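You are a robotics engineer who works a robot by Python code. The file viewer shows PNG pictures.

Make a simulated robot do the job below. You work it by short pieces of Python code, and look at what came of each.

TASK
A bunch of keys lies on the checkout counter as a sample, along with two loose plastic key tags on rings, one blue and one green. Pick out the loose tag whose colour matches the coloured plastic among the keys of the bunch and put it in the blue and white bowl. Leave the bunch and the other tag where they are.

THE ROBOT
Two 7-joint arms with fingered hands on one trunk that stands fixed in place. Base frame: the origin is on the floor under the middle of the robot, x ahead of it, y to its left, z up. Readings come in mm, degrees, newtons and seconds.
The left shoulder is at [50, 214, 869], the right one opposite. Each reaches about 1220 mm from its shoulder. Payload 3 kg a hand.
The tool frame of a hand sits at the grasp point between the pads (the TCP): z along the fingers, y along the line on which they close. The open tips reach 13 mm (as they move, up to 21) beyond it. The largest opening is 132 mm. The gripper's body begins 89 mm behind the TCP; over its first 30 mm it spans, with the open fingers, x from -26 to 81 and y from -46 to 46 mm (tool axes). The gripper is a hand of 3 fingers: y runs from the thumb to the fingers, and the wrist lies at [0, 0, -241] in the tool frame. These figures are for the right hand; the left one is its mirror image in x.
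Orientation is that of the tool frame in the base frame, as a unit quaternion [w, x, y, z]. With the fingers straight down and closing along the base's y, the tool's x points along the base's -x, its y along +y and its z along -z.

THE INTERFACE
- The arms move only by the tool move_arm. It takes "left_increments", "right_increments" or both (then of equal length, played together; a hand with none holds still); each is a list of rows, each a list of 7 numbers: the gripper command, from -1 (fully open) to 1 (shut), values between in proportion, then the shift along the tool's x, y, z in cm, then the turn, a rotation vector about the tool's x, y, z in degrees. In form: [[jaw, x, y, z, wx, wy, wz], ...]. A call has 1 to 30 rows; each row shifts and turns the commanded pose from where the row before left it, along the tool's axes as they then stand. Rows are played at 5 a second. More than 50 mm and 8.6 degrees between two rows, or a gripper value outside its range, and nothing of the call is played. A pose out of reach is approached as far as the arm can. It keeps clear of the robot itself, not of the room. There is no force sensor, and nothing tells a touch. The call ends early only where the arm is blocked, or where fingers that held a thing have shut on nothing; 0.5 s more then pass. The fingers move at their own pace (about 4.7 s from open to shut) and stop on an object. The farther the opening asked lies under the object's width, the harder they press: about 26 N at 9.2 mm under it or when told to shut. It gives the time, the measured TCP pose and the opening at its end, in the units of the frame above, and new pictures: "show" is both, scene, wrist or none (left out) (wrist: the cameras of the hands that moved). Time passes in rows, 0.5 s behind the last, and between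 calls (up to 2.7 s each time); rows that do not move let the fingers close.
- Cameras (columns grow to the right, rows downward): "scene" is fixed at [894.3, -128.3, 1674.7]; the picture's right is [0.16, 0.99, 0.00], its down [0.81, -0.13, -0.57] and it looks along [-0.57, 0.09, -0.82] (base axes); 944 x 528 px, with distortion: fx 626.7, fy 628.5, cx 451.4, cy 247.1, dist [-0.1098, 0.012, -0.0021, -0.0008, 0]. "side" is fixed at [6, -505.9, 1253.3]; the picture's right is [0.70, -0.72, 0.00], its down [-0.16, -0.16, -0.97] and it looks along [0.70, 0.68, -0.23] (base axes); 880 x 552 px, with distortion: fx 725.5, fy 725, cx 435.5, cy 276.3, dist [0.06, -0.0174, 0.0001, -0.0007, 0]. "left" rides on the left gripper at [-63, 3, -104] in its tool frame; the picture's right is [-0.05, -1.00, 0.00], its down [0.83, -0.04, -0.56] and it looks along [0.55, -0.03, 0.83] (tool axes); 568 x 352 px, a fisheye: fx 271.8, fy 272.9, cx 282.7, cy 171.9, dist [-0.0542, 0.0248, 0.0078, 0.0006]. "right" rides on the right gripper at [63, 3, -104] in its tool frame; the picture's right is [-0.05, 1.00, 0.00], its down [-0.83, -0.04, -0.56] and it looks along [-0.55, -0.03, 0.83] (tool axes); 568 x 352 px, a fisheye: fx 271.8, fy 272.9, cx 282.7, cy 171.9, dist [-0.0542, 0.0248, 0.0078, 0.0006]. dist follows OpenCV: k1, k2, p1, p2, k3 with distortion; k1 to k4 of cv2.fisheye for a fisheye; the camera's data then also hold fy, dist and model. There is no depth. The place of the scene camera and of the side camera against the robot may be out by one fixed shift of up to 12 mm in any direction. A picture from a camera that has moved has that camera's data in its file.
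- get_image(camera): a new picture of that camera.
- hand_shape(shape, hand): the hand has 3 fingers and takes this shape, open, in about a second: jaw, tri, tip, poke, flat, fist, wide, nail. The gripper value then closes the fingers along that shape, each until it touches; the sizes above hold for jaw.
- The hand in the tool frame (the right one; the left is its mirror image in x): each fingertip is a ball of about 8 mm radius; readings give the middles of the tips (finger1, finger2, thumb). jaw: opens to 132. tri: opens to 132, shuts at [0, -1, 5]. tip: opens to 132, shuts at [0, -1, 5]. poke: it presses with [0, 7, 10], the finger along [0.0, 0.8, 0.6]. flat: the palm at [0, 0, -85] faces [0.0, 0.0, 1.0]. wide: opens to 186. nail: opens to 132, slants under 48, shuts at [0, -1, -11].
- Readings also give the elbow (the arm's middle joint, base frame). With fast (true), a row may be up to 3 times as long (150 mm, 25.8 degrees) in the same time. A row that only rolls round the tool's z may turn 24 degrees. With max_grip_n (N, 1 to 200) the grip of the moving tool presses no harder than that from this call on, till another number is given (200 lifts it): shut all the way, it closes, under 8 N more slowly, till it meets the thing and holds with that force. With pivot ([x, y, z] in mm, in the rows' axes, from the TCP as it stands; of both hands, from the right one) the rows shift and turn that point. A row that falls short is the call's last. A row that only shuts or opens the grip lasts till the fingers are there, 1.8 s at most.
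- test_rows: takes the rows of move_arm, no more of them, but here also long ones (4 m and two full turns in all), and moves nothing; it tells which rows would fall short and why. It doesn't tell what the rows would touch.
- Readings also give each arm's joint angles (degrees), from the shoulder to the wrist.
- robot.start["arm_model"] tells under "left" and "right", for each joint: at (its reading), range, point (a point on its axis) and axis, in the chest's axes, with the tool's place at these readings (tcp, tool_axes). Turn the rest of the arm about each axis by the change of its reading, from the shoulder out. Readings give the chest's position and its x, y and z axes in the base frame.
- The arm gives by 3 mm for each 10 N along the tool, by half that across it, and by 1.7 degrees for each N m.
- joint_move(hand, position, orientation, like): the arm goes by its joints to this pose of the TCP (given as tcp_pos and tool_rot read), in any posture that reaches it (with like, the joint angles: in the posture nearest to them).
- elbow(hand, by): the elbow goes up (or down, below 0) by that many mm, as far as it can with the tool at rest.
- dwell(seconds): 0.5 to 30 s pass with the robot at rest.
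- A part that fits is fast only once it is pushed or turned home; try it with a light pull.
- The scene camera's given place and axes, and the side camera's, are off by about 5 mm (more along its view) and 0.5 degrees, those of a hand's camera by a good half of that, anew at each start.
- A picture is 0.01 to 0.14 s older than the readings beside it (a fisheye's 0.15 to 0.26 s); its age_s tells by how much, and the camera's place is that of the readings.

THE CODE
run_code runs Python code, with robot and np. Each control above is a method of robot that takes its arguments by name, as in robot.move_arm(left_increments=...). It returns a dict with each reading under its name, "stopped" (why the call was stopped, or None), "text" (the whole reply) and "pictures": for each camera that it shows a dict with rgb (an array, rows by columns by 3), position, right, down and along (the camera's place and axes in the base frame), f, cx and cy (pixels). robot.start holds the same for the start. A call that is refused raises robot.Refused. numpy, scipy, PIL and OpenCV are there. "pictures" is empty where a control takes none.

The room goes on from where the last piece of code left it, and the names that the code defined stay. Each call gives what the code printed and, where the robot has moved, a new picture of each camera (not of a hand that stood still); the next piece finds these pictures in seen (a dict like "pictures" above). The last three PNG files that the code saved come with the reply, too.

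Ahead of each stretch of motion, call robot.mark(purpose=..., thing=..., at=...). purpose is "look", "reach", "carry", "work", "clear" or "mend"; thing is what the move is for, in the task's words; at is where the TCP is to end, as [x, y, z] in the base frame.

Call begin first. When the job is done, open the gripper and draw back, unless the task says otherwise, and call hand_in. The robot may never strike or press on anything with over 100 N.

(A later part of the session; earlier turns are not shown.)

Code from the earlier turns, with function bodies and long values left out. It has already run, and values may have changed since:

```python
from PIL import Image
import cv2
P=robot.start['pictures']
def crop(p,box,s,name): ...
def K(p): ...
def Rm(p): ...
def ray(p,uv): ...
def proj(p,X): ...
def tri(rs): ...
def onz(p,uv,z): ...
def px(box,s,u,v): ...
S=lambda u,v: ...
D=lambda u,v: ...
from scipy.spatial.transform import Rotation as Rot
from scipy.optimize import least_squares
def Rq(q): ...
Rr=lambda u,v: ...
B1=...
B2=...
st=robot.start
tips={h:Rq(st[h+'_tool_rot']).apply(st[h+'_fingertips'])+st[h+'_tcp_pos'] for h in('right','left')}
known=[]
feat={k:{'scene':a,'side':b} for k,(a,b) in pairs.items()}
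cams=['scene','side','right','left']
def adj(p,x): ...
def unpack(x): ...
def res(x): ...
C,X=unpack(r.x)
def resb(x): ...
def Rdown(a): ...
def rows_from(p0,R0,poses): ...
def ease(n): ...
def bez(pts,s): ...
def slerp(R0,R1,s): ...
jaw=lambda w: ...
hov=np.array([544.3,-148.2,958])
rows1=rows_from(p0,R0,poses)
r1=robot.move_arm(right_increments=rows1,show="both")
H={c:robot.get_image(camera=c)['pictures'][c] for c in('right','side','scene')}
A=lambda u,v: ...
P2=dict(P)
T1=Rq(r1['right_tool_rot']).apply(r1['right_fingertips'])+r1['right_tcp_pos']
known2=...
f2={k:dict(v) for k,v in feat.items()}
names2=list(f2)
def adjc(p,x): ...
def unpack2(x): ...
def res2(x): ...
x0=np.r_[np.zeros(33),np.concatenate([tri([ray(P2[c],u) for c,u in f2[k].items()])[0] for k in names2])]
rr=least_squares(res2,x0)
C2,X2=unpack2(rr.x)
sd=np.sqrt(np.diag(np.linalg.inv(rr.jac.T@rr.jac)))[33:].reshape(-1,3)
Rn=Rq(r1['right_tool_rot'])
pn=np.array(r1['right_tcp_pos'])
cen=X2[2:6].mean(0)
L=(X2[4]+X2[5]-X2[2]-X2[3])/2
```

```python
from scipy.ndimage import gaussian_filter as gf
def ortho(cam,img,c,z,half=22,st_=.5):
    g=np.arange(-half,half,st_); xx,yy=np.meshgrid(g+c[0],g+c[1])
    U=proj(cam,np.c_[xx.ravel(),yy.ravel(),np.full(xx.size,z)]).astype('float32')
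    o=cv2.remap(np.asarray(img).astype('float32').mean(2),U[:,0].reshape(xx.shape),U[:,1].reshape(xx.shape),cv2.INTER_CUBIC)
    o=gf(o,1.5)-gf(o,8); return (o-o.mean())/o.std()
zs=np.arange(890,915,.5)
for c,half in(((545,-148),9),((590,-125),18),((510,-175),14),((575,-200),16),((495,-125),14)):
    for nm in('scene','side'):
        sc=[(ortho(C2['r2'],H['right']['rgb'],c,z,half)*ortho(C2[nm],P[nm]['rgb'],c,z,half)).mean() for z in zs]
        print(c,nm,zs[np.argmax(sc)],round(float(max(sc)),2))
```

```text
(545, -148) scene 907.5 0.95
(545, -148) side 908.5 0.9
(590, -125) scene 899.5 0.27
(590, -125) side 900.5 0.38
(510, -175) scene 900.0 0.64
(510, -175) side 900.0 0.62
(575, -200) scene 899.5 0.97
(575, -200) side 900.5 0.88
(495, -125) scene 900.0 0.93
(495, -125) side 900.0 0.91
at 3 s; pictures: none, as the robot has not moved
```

```python
gp=pn+Rn.apply([-1.0,1.3,46.0]); print(gp)
robot.mark(purpose="reach",thing="blue key tag",at=gp.round(1).tolist())
Rg2=Rdown(30.0)
poses=[(jaw(44),pn+(gp-pn)*s,slerp(Rn,Rg2,s)) for s in ease(6)]
rows=rows_from(pn,Rn,poses)+[[jaw(44),0,0,0,0,0,0],[1,0,0,0,0,0,0]]
r2=robot.move_arm(right_increments=rows,max_grip_n=10,show="both")
print(r2['text'])
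crop(r2['pictures']['right'],(190,60,380,230),5,'a.png')
crop(r2['pictures']['side'],(515,410,615,510),9,'b.png')
```

```text
[ 545.4 -148.   913.1]
t: 6.5
left_tcp_pos: [407.1, 158.6, 1217.3]
left_tool_rot: [0.0, 0.026, 1.0, -0.001]
left_width: 132.0
left_shape: jaw
left_fingertips: [[-12.0, 74.5, 4.8], [12.3, 74.0, 4.9], [0.1, -75.5, 3.7]]
left_joint angles: [-9.2, -1.1, 0.2, 19.5, -0.4, 35.1, 96.2]
left_elbow: [158.3, 198.3, 1509.6]
right_tcp_pos: [546.7, -146.4, 913.7]
right_tool_rot: [0.005, 0.503, 0.864, -0.002]
right_width: 28.8
right_shape: jaw
right_fingertips: [[11.9, 20.7, 5.1], [-12.3, 21.3, 5.0], [-0.4, -22.7, 4.6]]
right_joint angles: [3.1, 6.7, -14.3, 25.6, 31.4, 19.5, -39.5]
right_elbow: [352.4, -109.8, 1356.1]
right joints allow a turn about the tool's z of: [220.0, -170.0]
chest position: [0.4, -0.4, 953.5]
chest axes: [[1.0, 0.0, 0.0], [0.0, 1.0, 0.0], [0.0, 0.0, 1.0]]
Traceback (most recent call last):
  File "code10", line 10, in <module>
    crop(r2['pictures']['side'],(515,410,615,510),9,'b.png')
         ~~~~~~~~~~~~~~^^^^^^^^
KeyError: 'side'
at 7 s; pictures: scene, right, side, a.png
```

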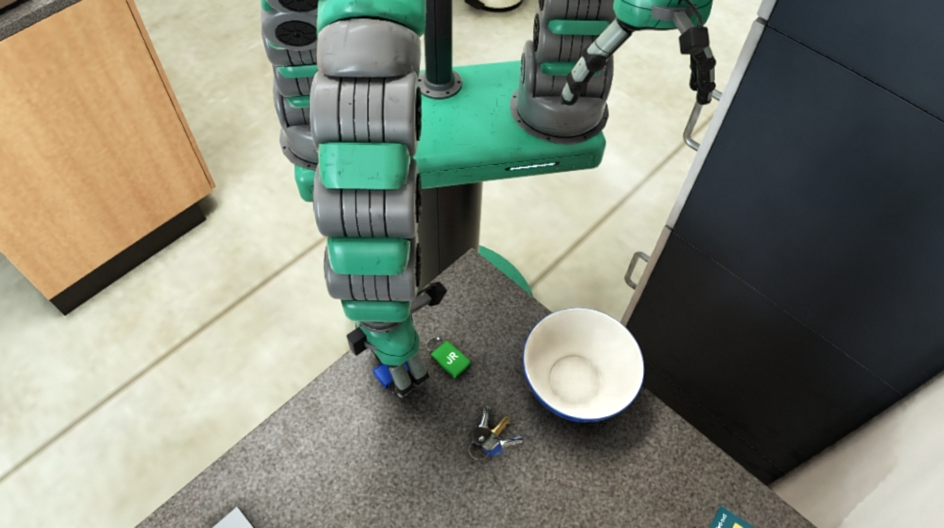

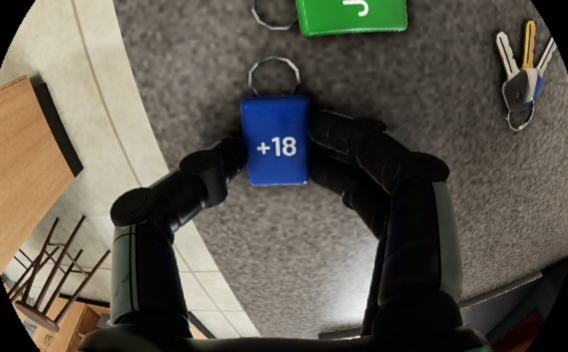

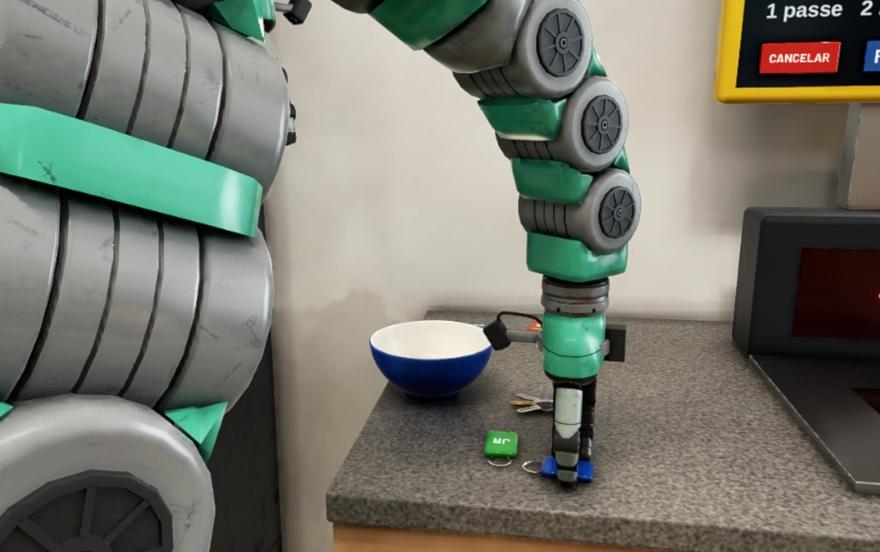

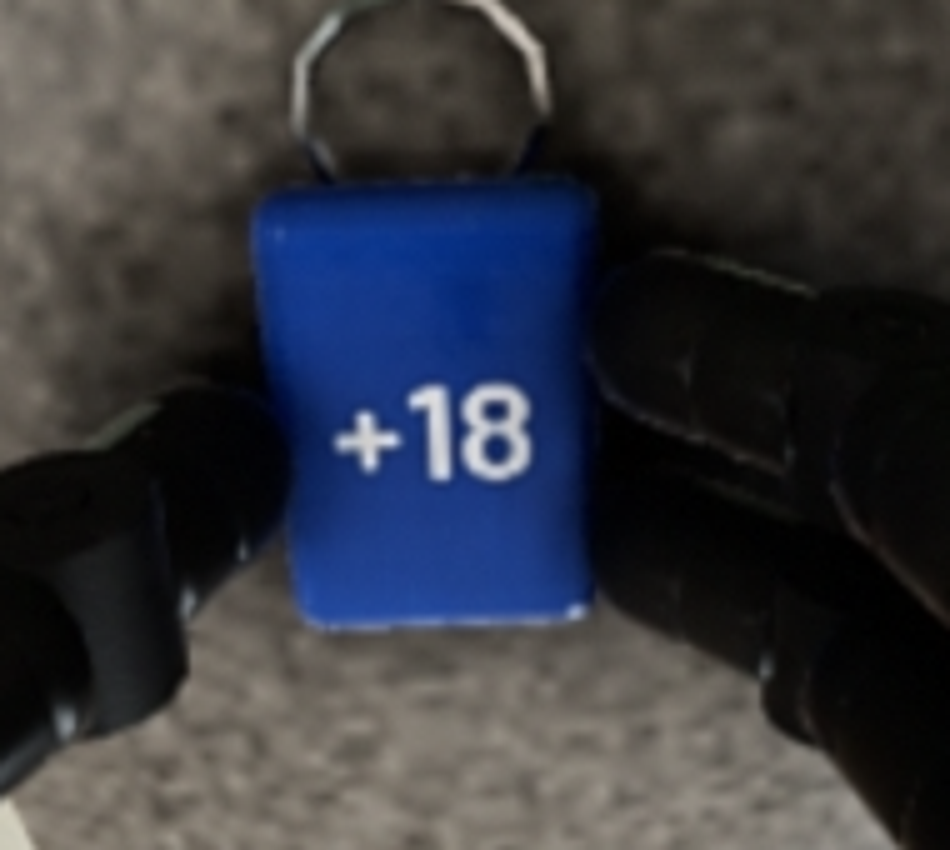

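```python
p2=np.array(r2['right_tcp_pos']);R2=Rq(r2['right_tool_rot'])
up=p2+[0,0,45]
robot.mark(purpose="carry",thing="blue key tag",at=up.round(1).tolist())
r3=robot.move_arm(right_increments=rows_from(p2,R2,[(1,p2+[0,0,h],R2) for h in(4,12,22,34,45)]),show="both")
print(r3['text'])
crop(r3['pictures']['right'],(190,45,380,215),5,'a.png')
crop(robot.get_image(camera='side')['pictures']['side'],(510,385,620,495),8,'b.png')
def resb(x):
    return [np.linalg.norm(onz(C2[c],u,x[2])[:2]-x[:2])-x[3] for c,B in(('scene',B1),('side',B2)) for u in B]
rb=least_squares(resb,[600,90,980,80]);print('bowl',rb.x)
for z in (905,910,915): print(z,onz(C2['scene'],px((510,295),6,388,507),z))
```

```text
t: 8.0
left_tcp_pos: [407.2, 158.6, 1217.3]
left_tool_rot: [0.0, 0.026, 1.0, -0.001]
left_width: 132.0
left_shape: jaw
left_fingertips: [[-12.0, 74.5, 4.8], [12.3, 74.0, 4.9], [0.1, -75.5, 3.7]]
left_joint angles: [-9.2, -1.1, 0.2, 19.5, -0.4, 35.1, 96.2]
left_elbow: [158.3, 198.3, 1509.6]
right_tcp_pos: [544.9, -147.1, 957.5]
right_tool_rot: [0.004, 0.503, 0.864, -0.002]
right_width: 28.4
right_shape: jaw
right_fingertips: [[11.9, 20.7, 5.1], [-12.3, 21.3, 5.0], [0.2, -22.0, 4.1]]
right_joint angles: [4.9, 5.7, -14.5, 24.3, 30.0, 22.1, -38.2]
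right_elbow: [336.0, -111.7, 1381.9]
right joints allow a turn about the tool's z of: [220.0, -170.0]
chest position: [0.4, -0.4, 953.5]
chest axes: [[1.0, 0.0, 0.0], [0.0, 1.0, 0.0], [0.0, 0.0, 1.0]]
bowl [600.1  86.2 968.9  74.4]
905 [598.2  85.8 905. ]
910 [600.1  84.5 910. ]
915 [602.   83.1 915. ]
at 8 s; pictures: scene, right, side, a.png, b.png
```

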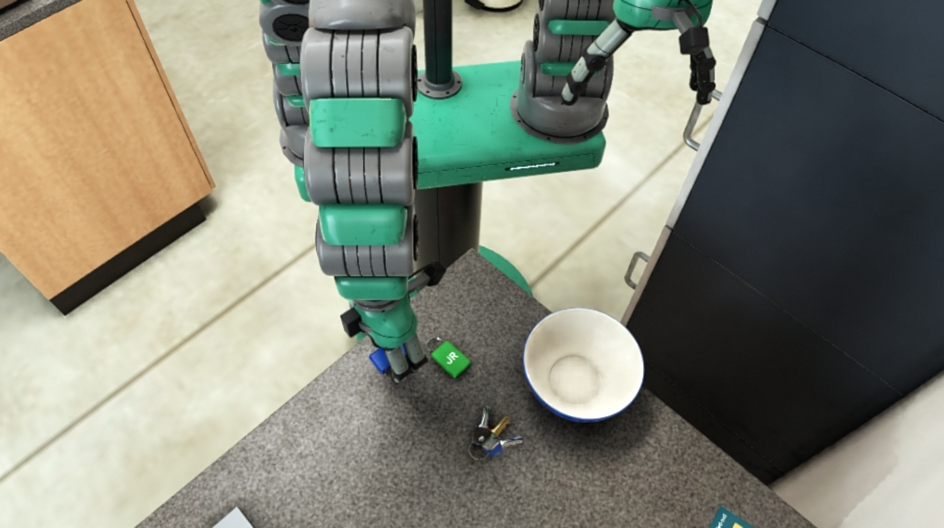

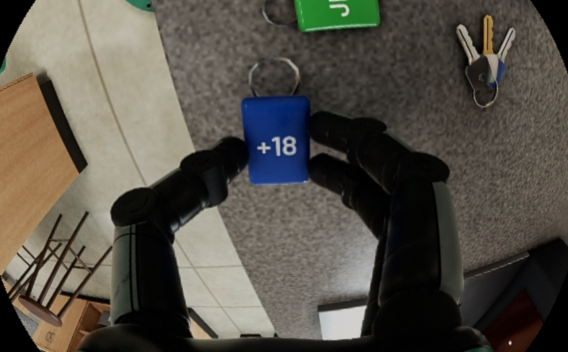

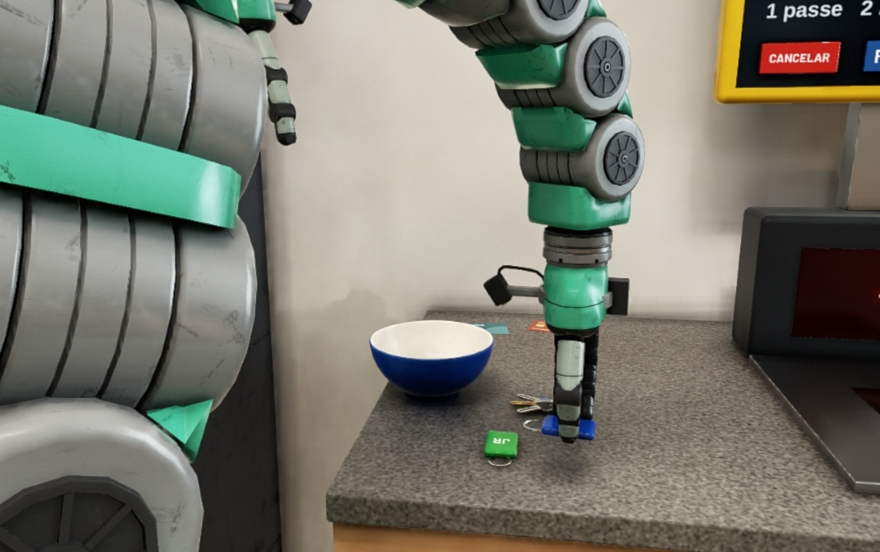

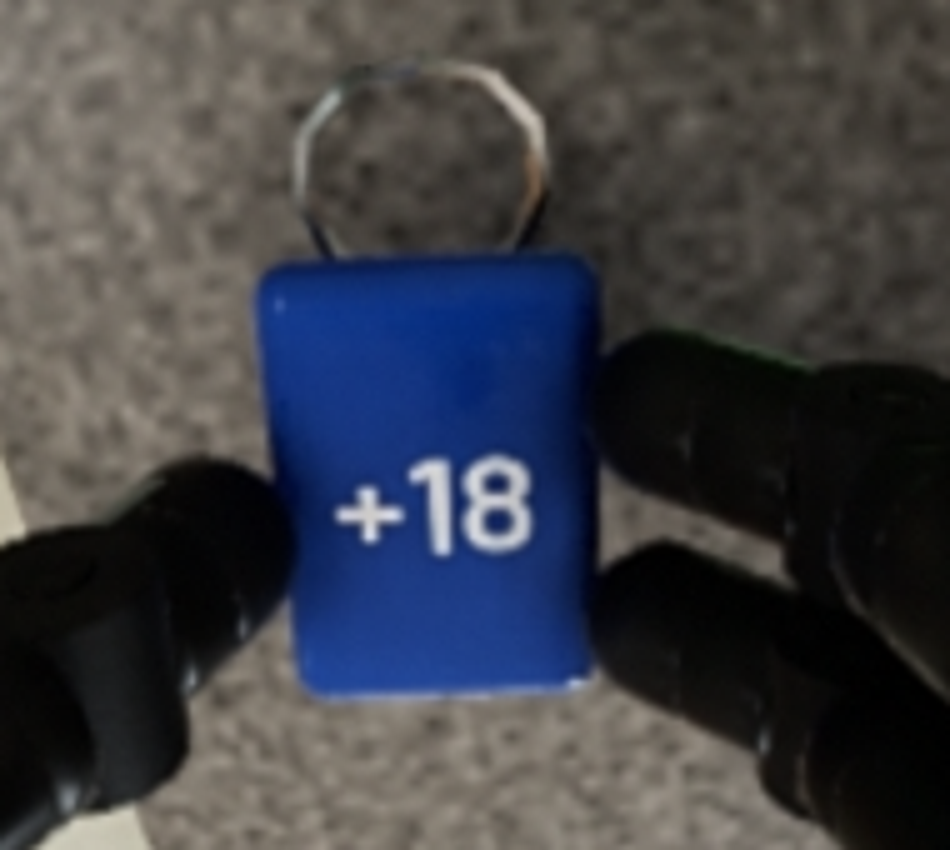

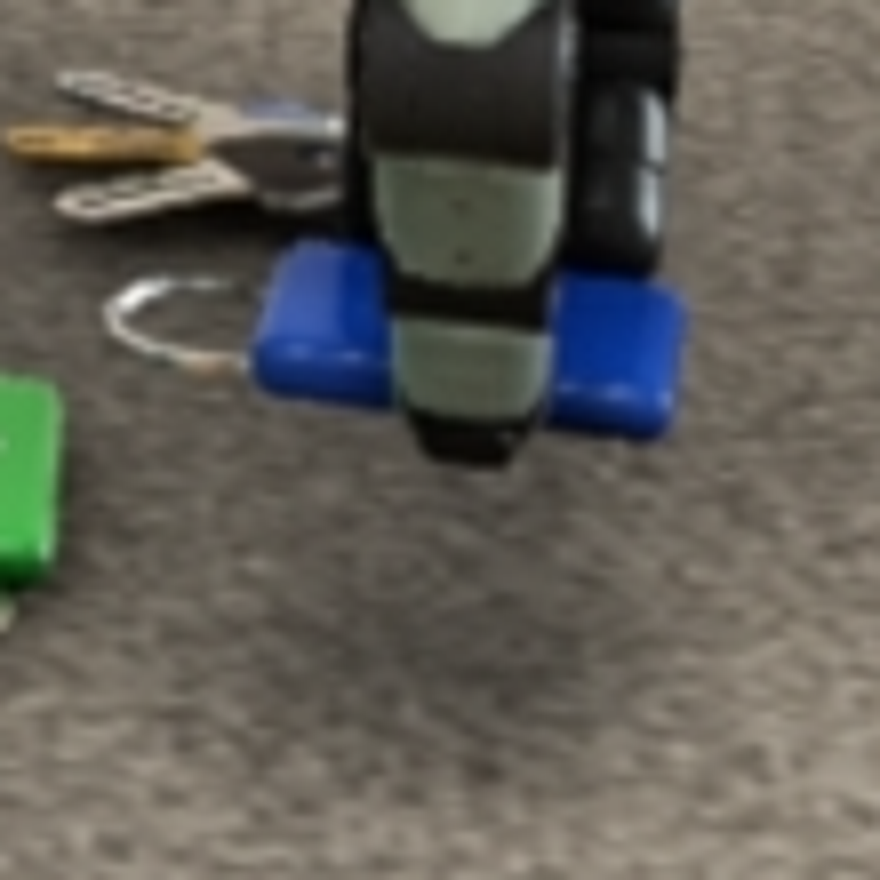

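```python
def fk(h,q):
    m=robot.start['arm_model'][h]; pts=np.array(m['point']+[m['tcp']],float); ax=np.array(m['axis'],float); R=np.array(m['tool_axes']).T
    for i in range(7):
        Q=Rot.from_rotvec(ax[i]*np.radians(q[i]-m['at'][i])).as_matrix()
        pts[i+1:]=(pts[i+1:]-pts[i])@Q.T+pts[i]; ax[i+1:]=ax[i+1:]@Q.T; R=Q@R
    return pts+st['chest position'],R
q=np.array(r3['right_joint angles']); print(fk('right',q)[0])
p3=np.array(r3['right_tcp_pos']);R3=Rq(r3['right_tool_rot'])
def ik(q,p,R):
    q=q.copy()
    for _ in range(5):
        def e(q):
            a,b=fk('right',q); return np.r_[a[-1]-p,200*Rot.from_matrix(b@R.as_matrix().T).as_rotvec()]
        e0=e(q);J=np.stack([(e(q+np.eye(7)[i]*.01)-e0)/.01 for i in range(7)],1); q-=np.linalg.pinv(J)@e0
    return q
Lp={'thumb':(tips['left'][2],10),'body':(np.array([405,135,1330]),28),'cam':(np.array([478,156,1330]),22),'wrist':(np.array([407,158,1459]),60),'neck':(np.array([407,158,1400]),50),'fore':(np.array([320,172,1510]),65)}
def clear(q):
    a,_=fk('right',q); pts=np.vstack([np.linspace(a[i],a[i+1],20) for i in range(2,6)])
    return {k:round(float(np.linalg.norm(pts-c,axis=1).min()-r_-62)) for k,(c,r_) in Lp.items()}
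over=np.array([602,83,985.])
for lean in(0,10):
    Rb=Rdown(30)*Rot.from_rotvec([0,np.radians(lean),0])
    poses=[(1,bez([p3,p3+[2,15,70],over+[0,-10,55],over],s),slerp(R3,Rb,s)) for s in ease(15)]
    qq=q.copy(); cl=[]
    for g,p,R in poses+[(1,np.array([602,83,928]),Rb),(1,np.array([620,50,1060]),Rb)]:
        qq=ik(qq,p,R); cl.append(min(clear(qq).values()))
    print(lean,Rb.apply([0,0,1])*100,cl,qq,clear(qq))
    print(robot.test_rows(right_increments=rows_from(p3,R3,poses+[(1,np.array([602,83,928]),Rb)]))['text'])
print(np.array([p for _,p,_ in poses]))
```

```text
[[  50.4 -214.2  868.5]
 [  52.9 -214.4 1105. ]
 [  97.4 -217.  1249.8]
 [ 308.2 -121.4 1401.6]
 [ 376.9 -131.9 1371.6]
 [ 487.4 -149.4 1209.1]
 [ 487.7 -149.7 1149.1]
 [ 488.6 -150.9  967.8]]
0 [   0.    0. -100.] [171, 170, 167, 160, 150, 136, 120, 103, 90, 79, 73, 65, 61, 58, 58, 47, 89] [  1.3  15.2 -15.    0.5  25.4  41.8   6.6] {'thumb': 102, 'body': 110, 'cam': 89, 'wrist': 147, 'neck': 126, 'fore': 225}
every row is in reach
right fingertips at the last pose, as now bent (base frame): [[615.0, 104.0, 924.0], [627.0, 83.0, 924.0], [583.0, 72.0, 925.0]]
10 [ -8.7  15.  -98.5] [171, 172, 172, 168, 161, 151, 139, 126, 116, 107, 100, 95, 92, 91, 91, 83, 127] [  0.8  15.3 -11.8   1.9  31.2  40.8   3.7] {'thumb': 134, 'body': 144, 'cam': 127, 'wrist': 176, 'neck': 159, 'fore': 250}
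every row is in reach
right fingertips at the last pose, as now bent (base frame): [[614.0, 105.0, 926.0], [626.0, 84.0, 922.0], [583.0, 73.0, 925.0]]
[[ 545.  -146.4  960.1]
 [ 545.6 -143.6  967.3]
 [ 547.1 -136.7  977.5]
 [ 550.3 -123.7  989. ]
 [ 555.3 -103.8 1000.2]
 [ 562.   -77.4 1009.6]
 [ 570.   -46.4 1016.2]
 [ 578.4  -13.9 1019.2]
 [ 586.2   16.7 1018.4]
 [ 592.8   42.6 1014.3]
 [ 597.5   61.8 1007.8]
 [ 600.3   74.  1000. ]
 [ 601.6   80.2  992.5]
 [ 602.    82.5  987.1]
 [ 602.    83.   985. ]]
at 8 s; pictures: scene, side
```

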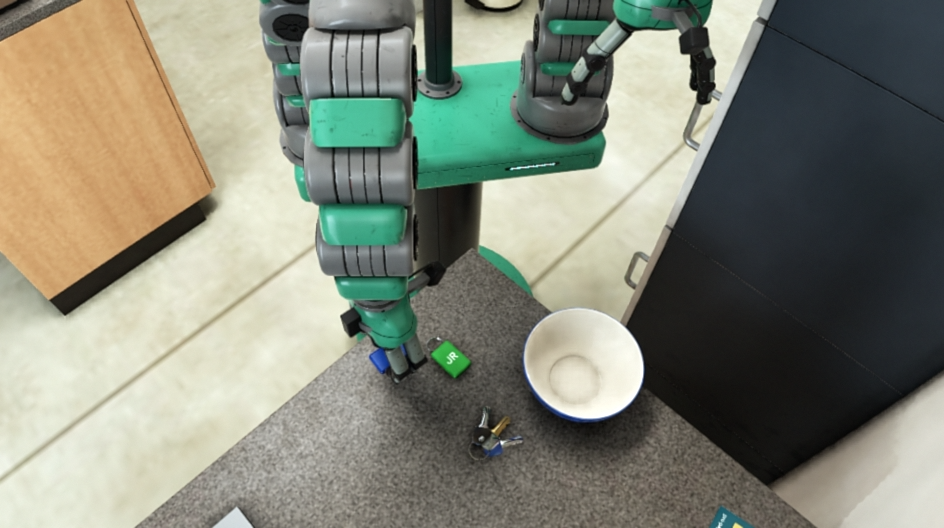

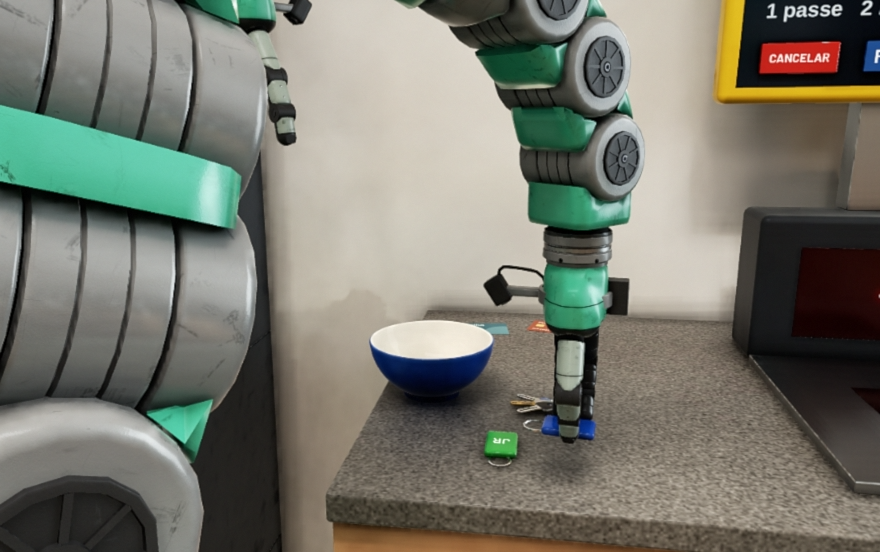

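```python
robot.mark(purpose="carry",thing="blue key tag",at=over.tolist())
r4=robot.move_arm(right_increments=rows_from(p3,R3,poses),show="both")
print(r4['text'],r4['stopped'])
crop(r4['pictures']['right'],(130,0,430,260),4,'a.png')
```

```text
t: 9.3
left_tcp_pos: [407.1, 158.5, 1217.2]
left_tool_rot: [0.0, 0.026, 1.0, -0.001]
left_width: 132.0
left_shape: jaw
left_fingertips: [[-12.0, 74.5, 4.8], [12.3, 74.0, 4.9], [0.1, -75.5, 3.7]]
left_joint angles: [-9.2, -1.1, 0.2, 19.5, -0.4, 35.1, 96.2]
left_elbow: [158.3, 198.3, 1509.6]
right_tcp_pos: [555.5, -108.1, 999.8]
right_tool_rot: [-0.013, 0.501, 0.865, 0.01]
right_width: 13.0
right_shape: jaw
right_fingertips: [[11.6, 13.5, 5.2], [-12.6, 13.2, 4.8], [-0.5, -14.0, 3.0]]
right_joint angles: [5.1, 5.9, -14.6, 21.7, 30.6, 25.4, -33.7]
right_elbow: [330.7, -107.3, 1394.6]
right joints allow a turn about the tool's z of: [210.0, -170.0]
chest position: [0.4, -0.4, 953.5]
chest axes: [[1.0, 0.0, 0.0], [0.0, 1.0, 0.0], [0.0, 0.0, 1.0]]
stopped in row 5 (right hand): the held thing left the tool; the commanded pose is now the measured one stopped in row 5 (right hand): the held thing left the tool; the commanded pose is now the measured one
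at 9 s; pictures: scene, right, side, a.png
```

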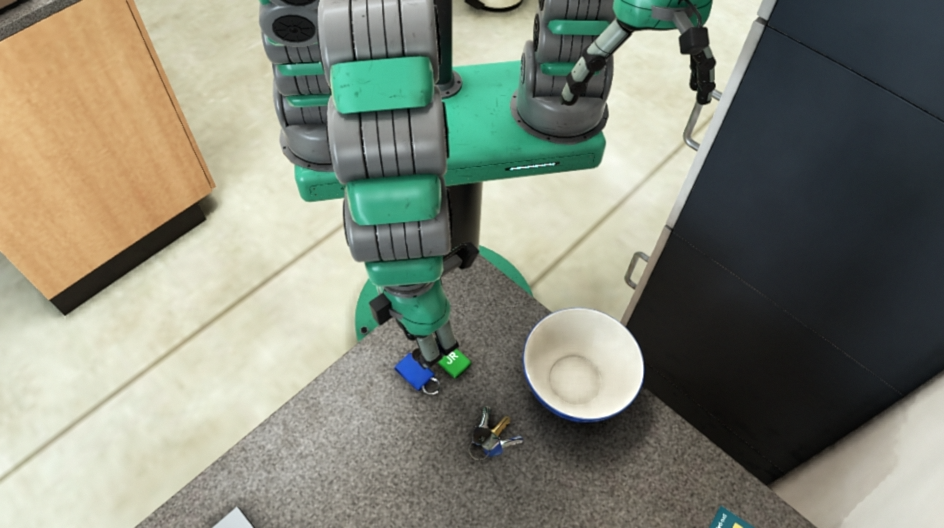

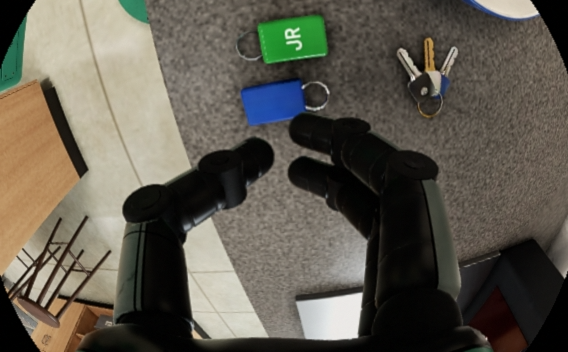

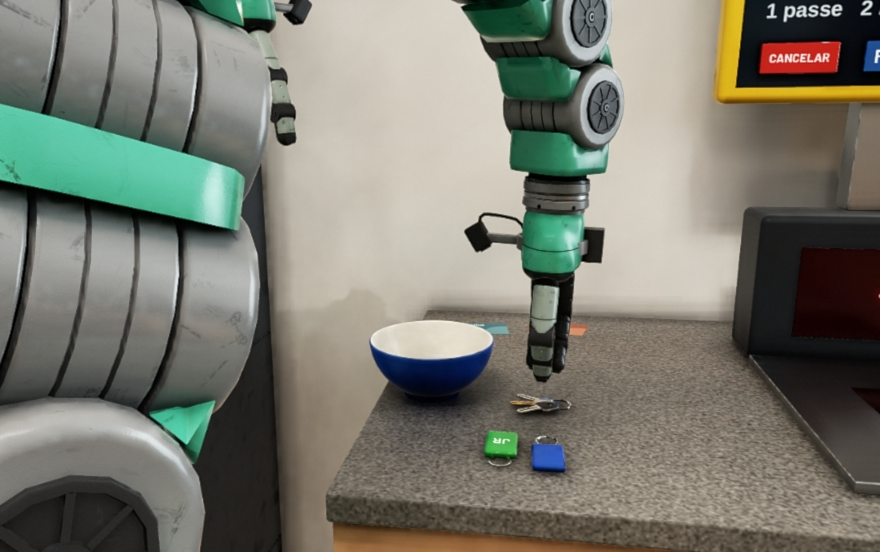

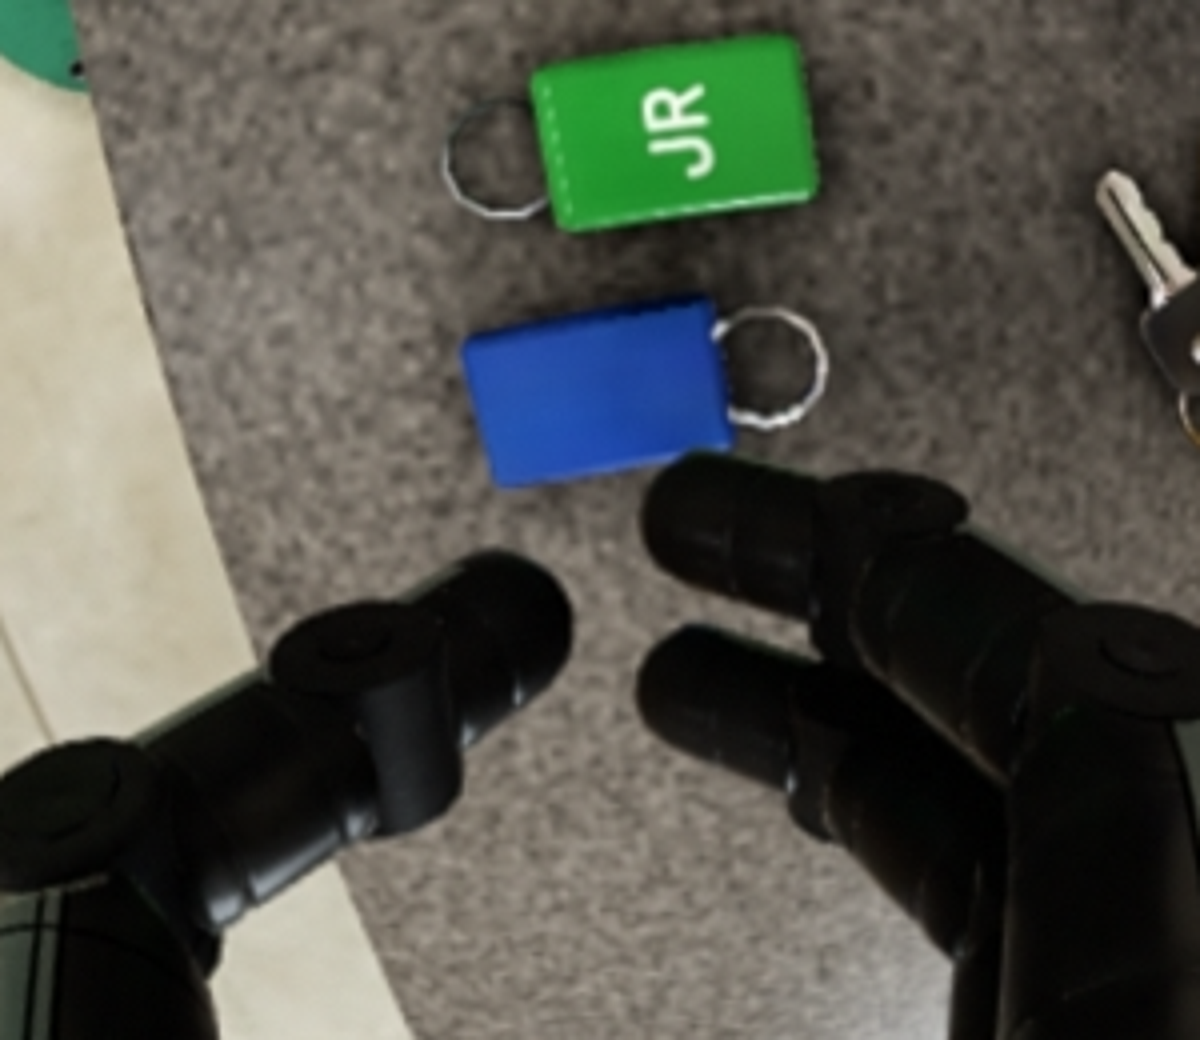

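```python
G={c:robot.get_image(camera=c)['pictures'][c] for c in('right','side','scene')}
mount=rr.x[15:21]
cr=adjc(G['right'],mount)
def orthoimg(cam,img,c,z,ang,half=70,st_=.15):
    g=np.arange(-half,half,st_); aa,bb=np.meshgrid(g,-g)
    e1=np.array([np.cos(np.radians(ang)),np.sin(np.radians(ang))]);e2=np.array([-e1[1],e1[0]])
    XY=np.array(c)+aa.reshape(-1,1)*e1+bb.reshape(-1,1)*e2
    U=proj(cam,np.c_[XY,np.full(aa.size,z)]).astype('float32')
    return cv2.remap(np.asarray(img).astype('uint8'),U[:,0].reshape(aa.shape),U[:,1].reshape(aa.shape),cv2.INTER_CUBIC),XY.reshape(*aa.shape,2)
def rects(o,XY):
    f=o.astype(int);out={}
    for nm,m in(('blue',(f[...,2]>f[...,0]+55)&(f[...,2]>f[...,1]+30)),('green',(f[...,1]>f[...,0]+50)&(f[...,1]>f[...,2]+45))):
        if m.sum()>100: out[nm]=np.round(np.hstack(cv2.minAreaRect(XY[m].astype('float32'))),1)
    return out
o,XY=orthoimg(cr,G['right']['rgb'],(550,-100),907,30); Image.fromarray(o).save('a.png'); print('hand',rects(o,XY))
for nm,im in(('scene now',G['scene']),('scene start',P['scene'])):
    o,XY=orthoimg(C2['scene'],im['rgb'],(550,-110),905,30); print(nm,rects(o,XY))
crop(G['side'],(470,340,590,485),7,'b.png')
crop(P['side'],(540,90,820,305),4,'c.png')
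```

```text
hand {'blue': array([ 550.3, -121.5,   47. ,   31.5,   37.7]), 'green': array([540.1, -71.2,  47.4,  31.4,  36.3])}
scene now {'blue': array([ 552.8, -121.1,   48. ,   32.5,   39.2]), 'green': array([547.9, -66.3,  34.6,  32.9,  35. ])}
scene start {'blue': array([ 545.3, -148.5,   33. ,   48.6,   30. ]), 'green': array([542.6, -70.2,  47.9,  33.1,  35.5])}
at 10 s; pictures: a.png, b.png, c.png
```

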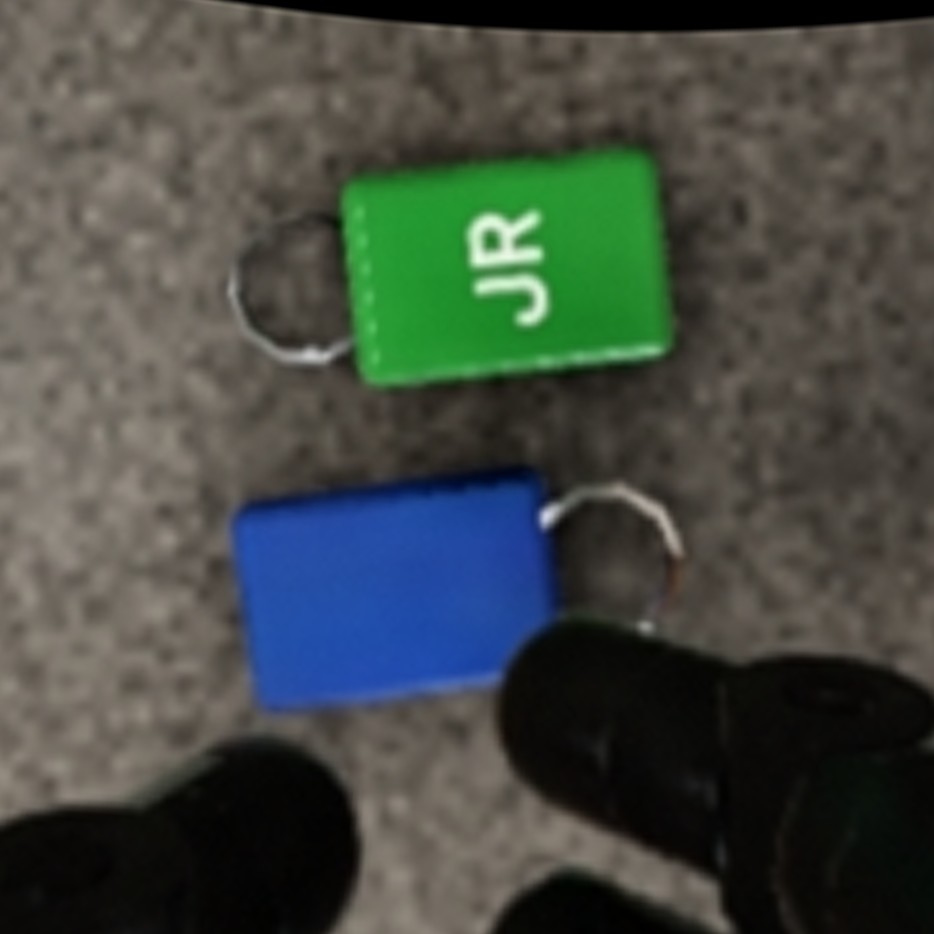

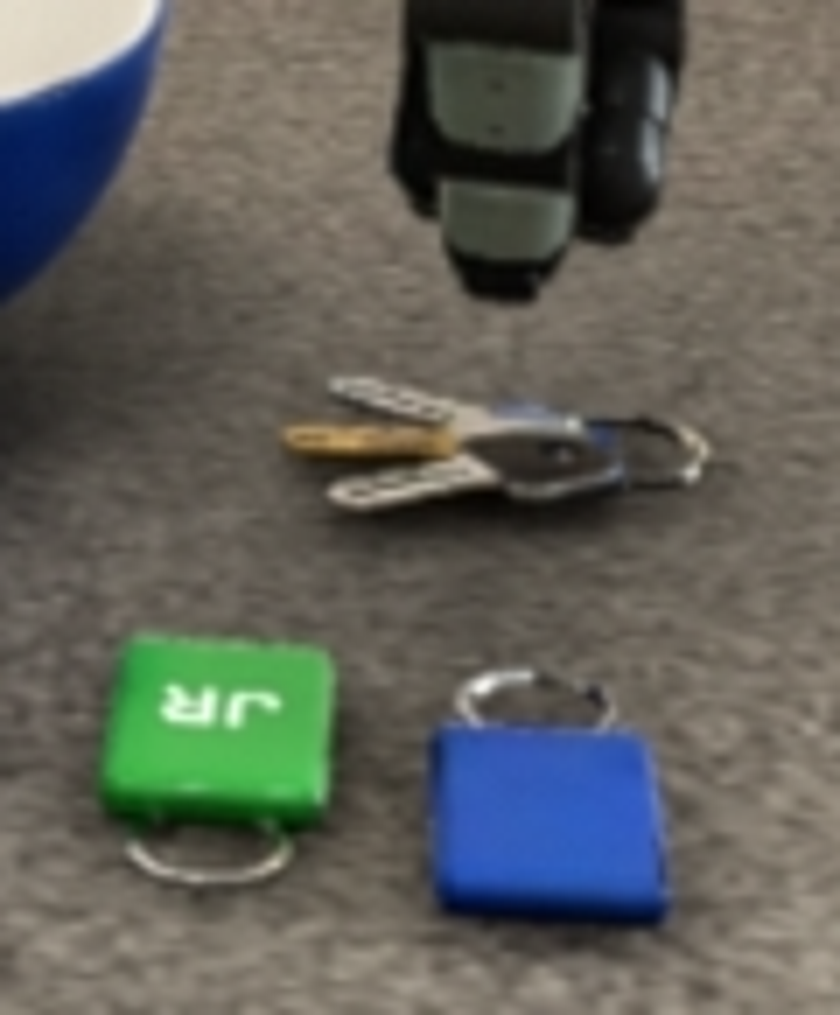

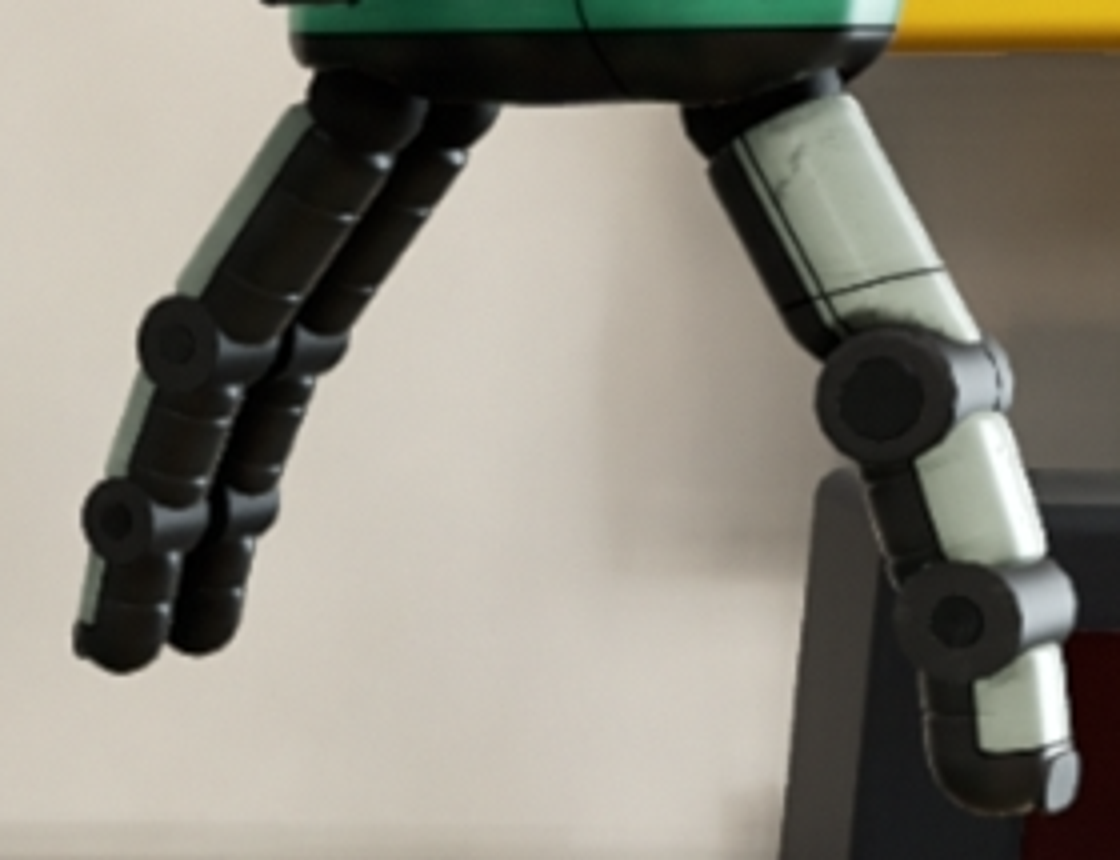

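```python
robot.mark(purpose="mend",thing="blue key tag",at=[546,-131,940])
r5=robot.hand_shape(shape="nail",hand="right")
print(r5['text'])
```

```text
t: 10.5
left_tcp_pos: [407.2, 158.5, 1217.2]
left_tool_rot: [0.0, 0.026, 1.0, -0.001]
left_width: 132.0
left_shape: jaw
left_fingertips: [[-12.0, 74.5, 4.8], [12.3, 74.0, 4.9], [0.1, -75.5, 3.7]]
left_joint angles: [-9.2, -1.1, 0.2, 19.5, -0.4, 35.1, 96.2]
left_elbow: [158.3, 198.3, 1509.6]
right_tcp_pos: [555.4, -108.2, 999.7]
right_tool_rot: [-0.015, 0.5, 0.866, 0.011]
right_width: 122.6
right_shape: nail
right_fingertips: [[12.3, 70.4, 6.4], [-11.2, 66.9, 7.8], [0.3, -70.0, 6.2]]
right_joint angles: [5.1, 5.9, -14.6, 21.7, 30.6, 25.4, -33.8]
right_elbow: [333.5, -108.6, 1394.8]
chest position: [0.4, -0.4, 953.5]
chest axes: [[1.0, 0.0, 0.0], [0.0, 1.0, 0.0], [0.0, 0.0, 1.0]]
at 11 s; pictures: scene, right, side
```

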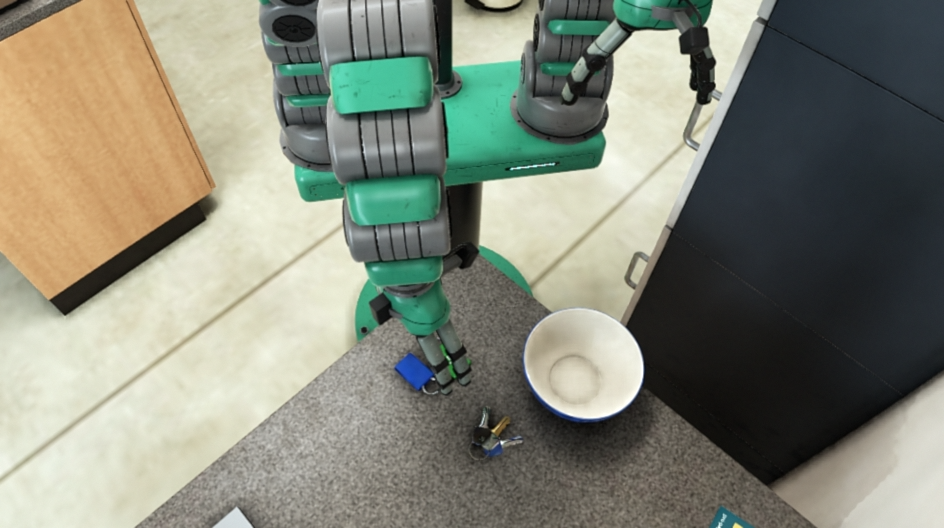

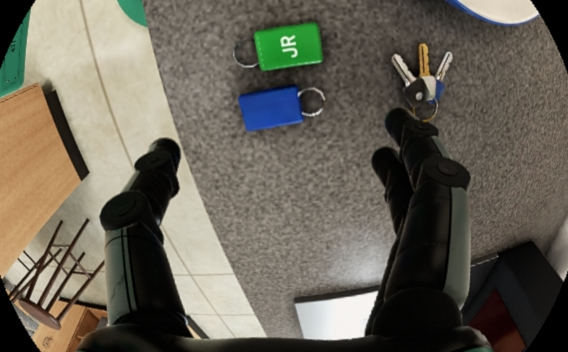

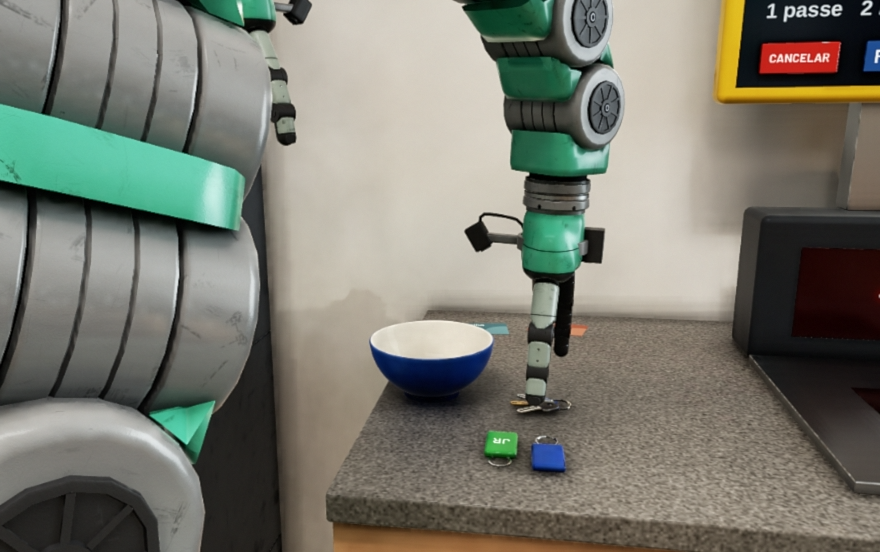

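```python
p5=np.array(r5['right_tcp_pos']);R5=Rq(r5['right_tool_rot'])
Rg=Rdown(-52.3); hov=np.array([545.2,-129.8,936])
poses=[(jaw(42),bez([p5,hov+[0,0,35],hov],s),slerp(R5,Rg,s)) for s in ease(16)]
rows=rows_from(p5,R5,poses)
t=robot.test_rows(right_increments=rows)['text'];print(t)
if t.startswith('every row'):
    robot.mark(purpose="mend",thing="blue key tag",at=hov.tolist())
    r6=robot.move_arm(right_increments=rows,show="both"); print(r6['text'])
    G={c:robot.get_image(camera=c)['pictures'][c] for c in('right','side')}
    crop(G['right'],(150,30,420,260),4,'a.png')
    crop(G['side'],(470,350,650,490),6,'b.png')
```

```text
every row is in reach
right fingertips at the last pose, as now bent (base frame): [[599.0, -181.0, 930.0], [579.0, -195.0, 930.0], [500.0, -72.0, 931.0]]
t: 14.2
left_tcp_pos: [407.2, 158.5, 1217.3]
left_tool_rot: [0.0, 0.026, 1.0, -0.001]
left_width: 132.0
left_shape: jaw
left_fingertips: [[-12.0, 74.5, 4.8], [12.3, 74.0, 4.9], [0.1, -75.5, 3.7]]
left_joint angles: [-9.2, -1.1, 0.2, 19.5, -0.4, 35.1, 96.2]
left_elbow: [158.3, 198.3, 1509.6]
right_tcp_pos: [544.3, -130.1, 936.1]
right_tool_rot: [-0.001, 0.947, 0.322, -0.001]
right_width: 40.8
right_shape: nail
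right_fingertips: [[11.8, 29.5, -10.7], [-11.4, 29.8, -11.1], [0.5, -30.1, -12.2]]
right_joint angles: [11.7, 5.0, -24.5, 23.8, 50.1, 23.9, 36.7]
right_elbow: [333.8, -68.9, 1341.1]
right joints allow a turn about the tool's z of: [140.0, -260.0]
chest position: [0.4, -0.4, 953.5]
chest axes: [[1.0, 0.0, 0.0], [0.0, 1.0, 0.0], [0.0, 0.0, 1.0]]
at 14 s; pictures: scene, right, side, a.png, b.png
```

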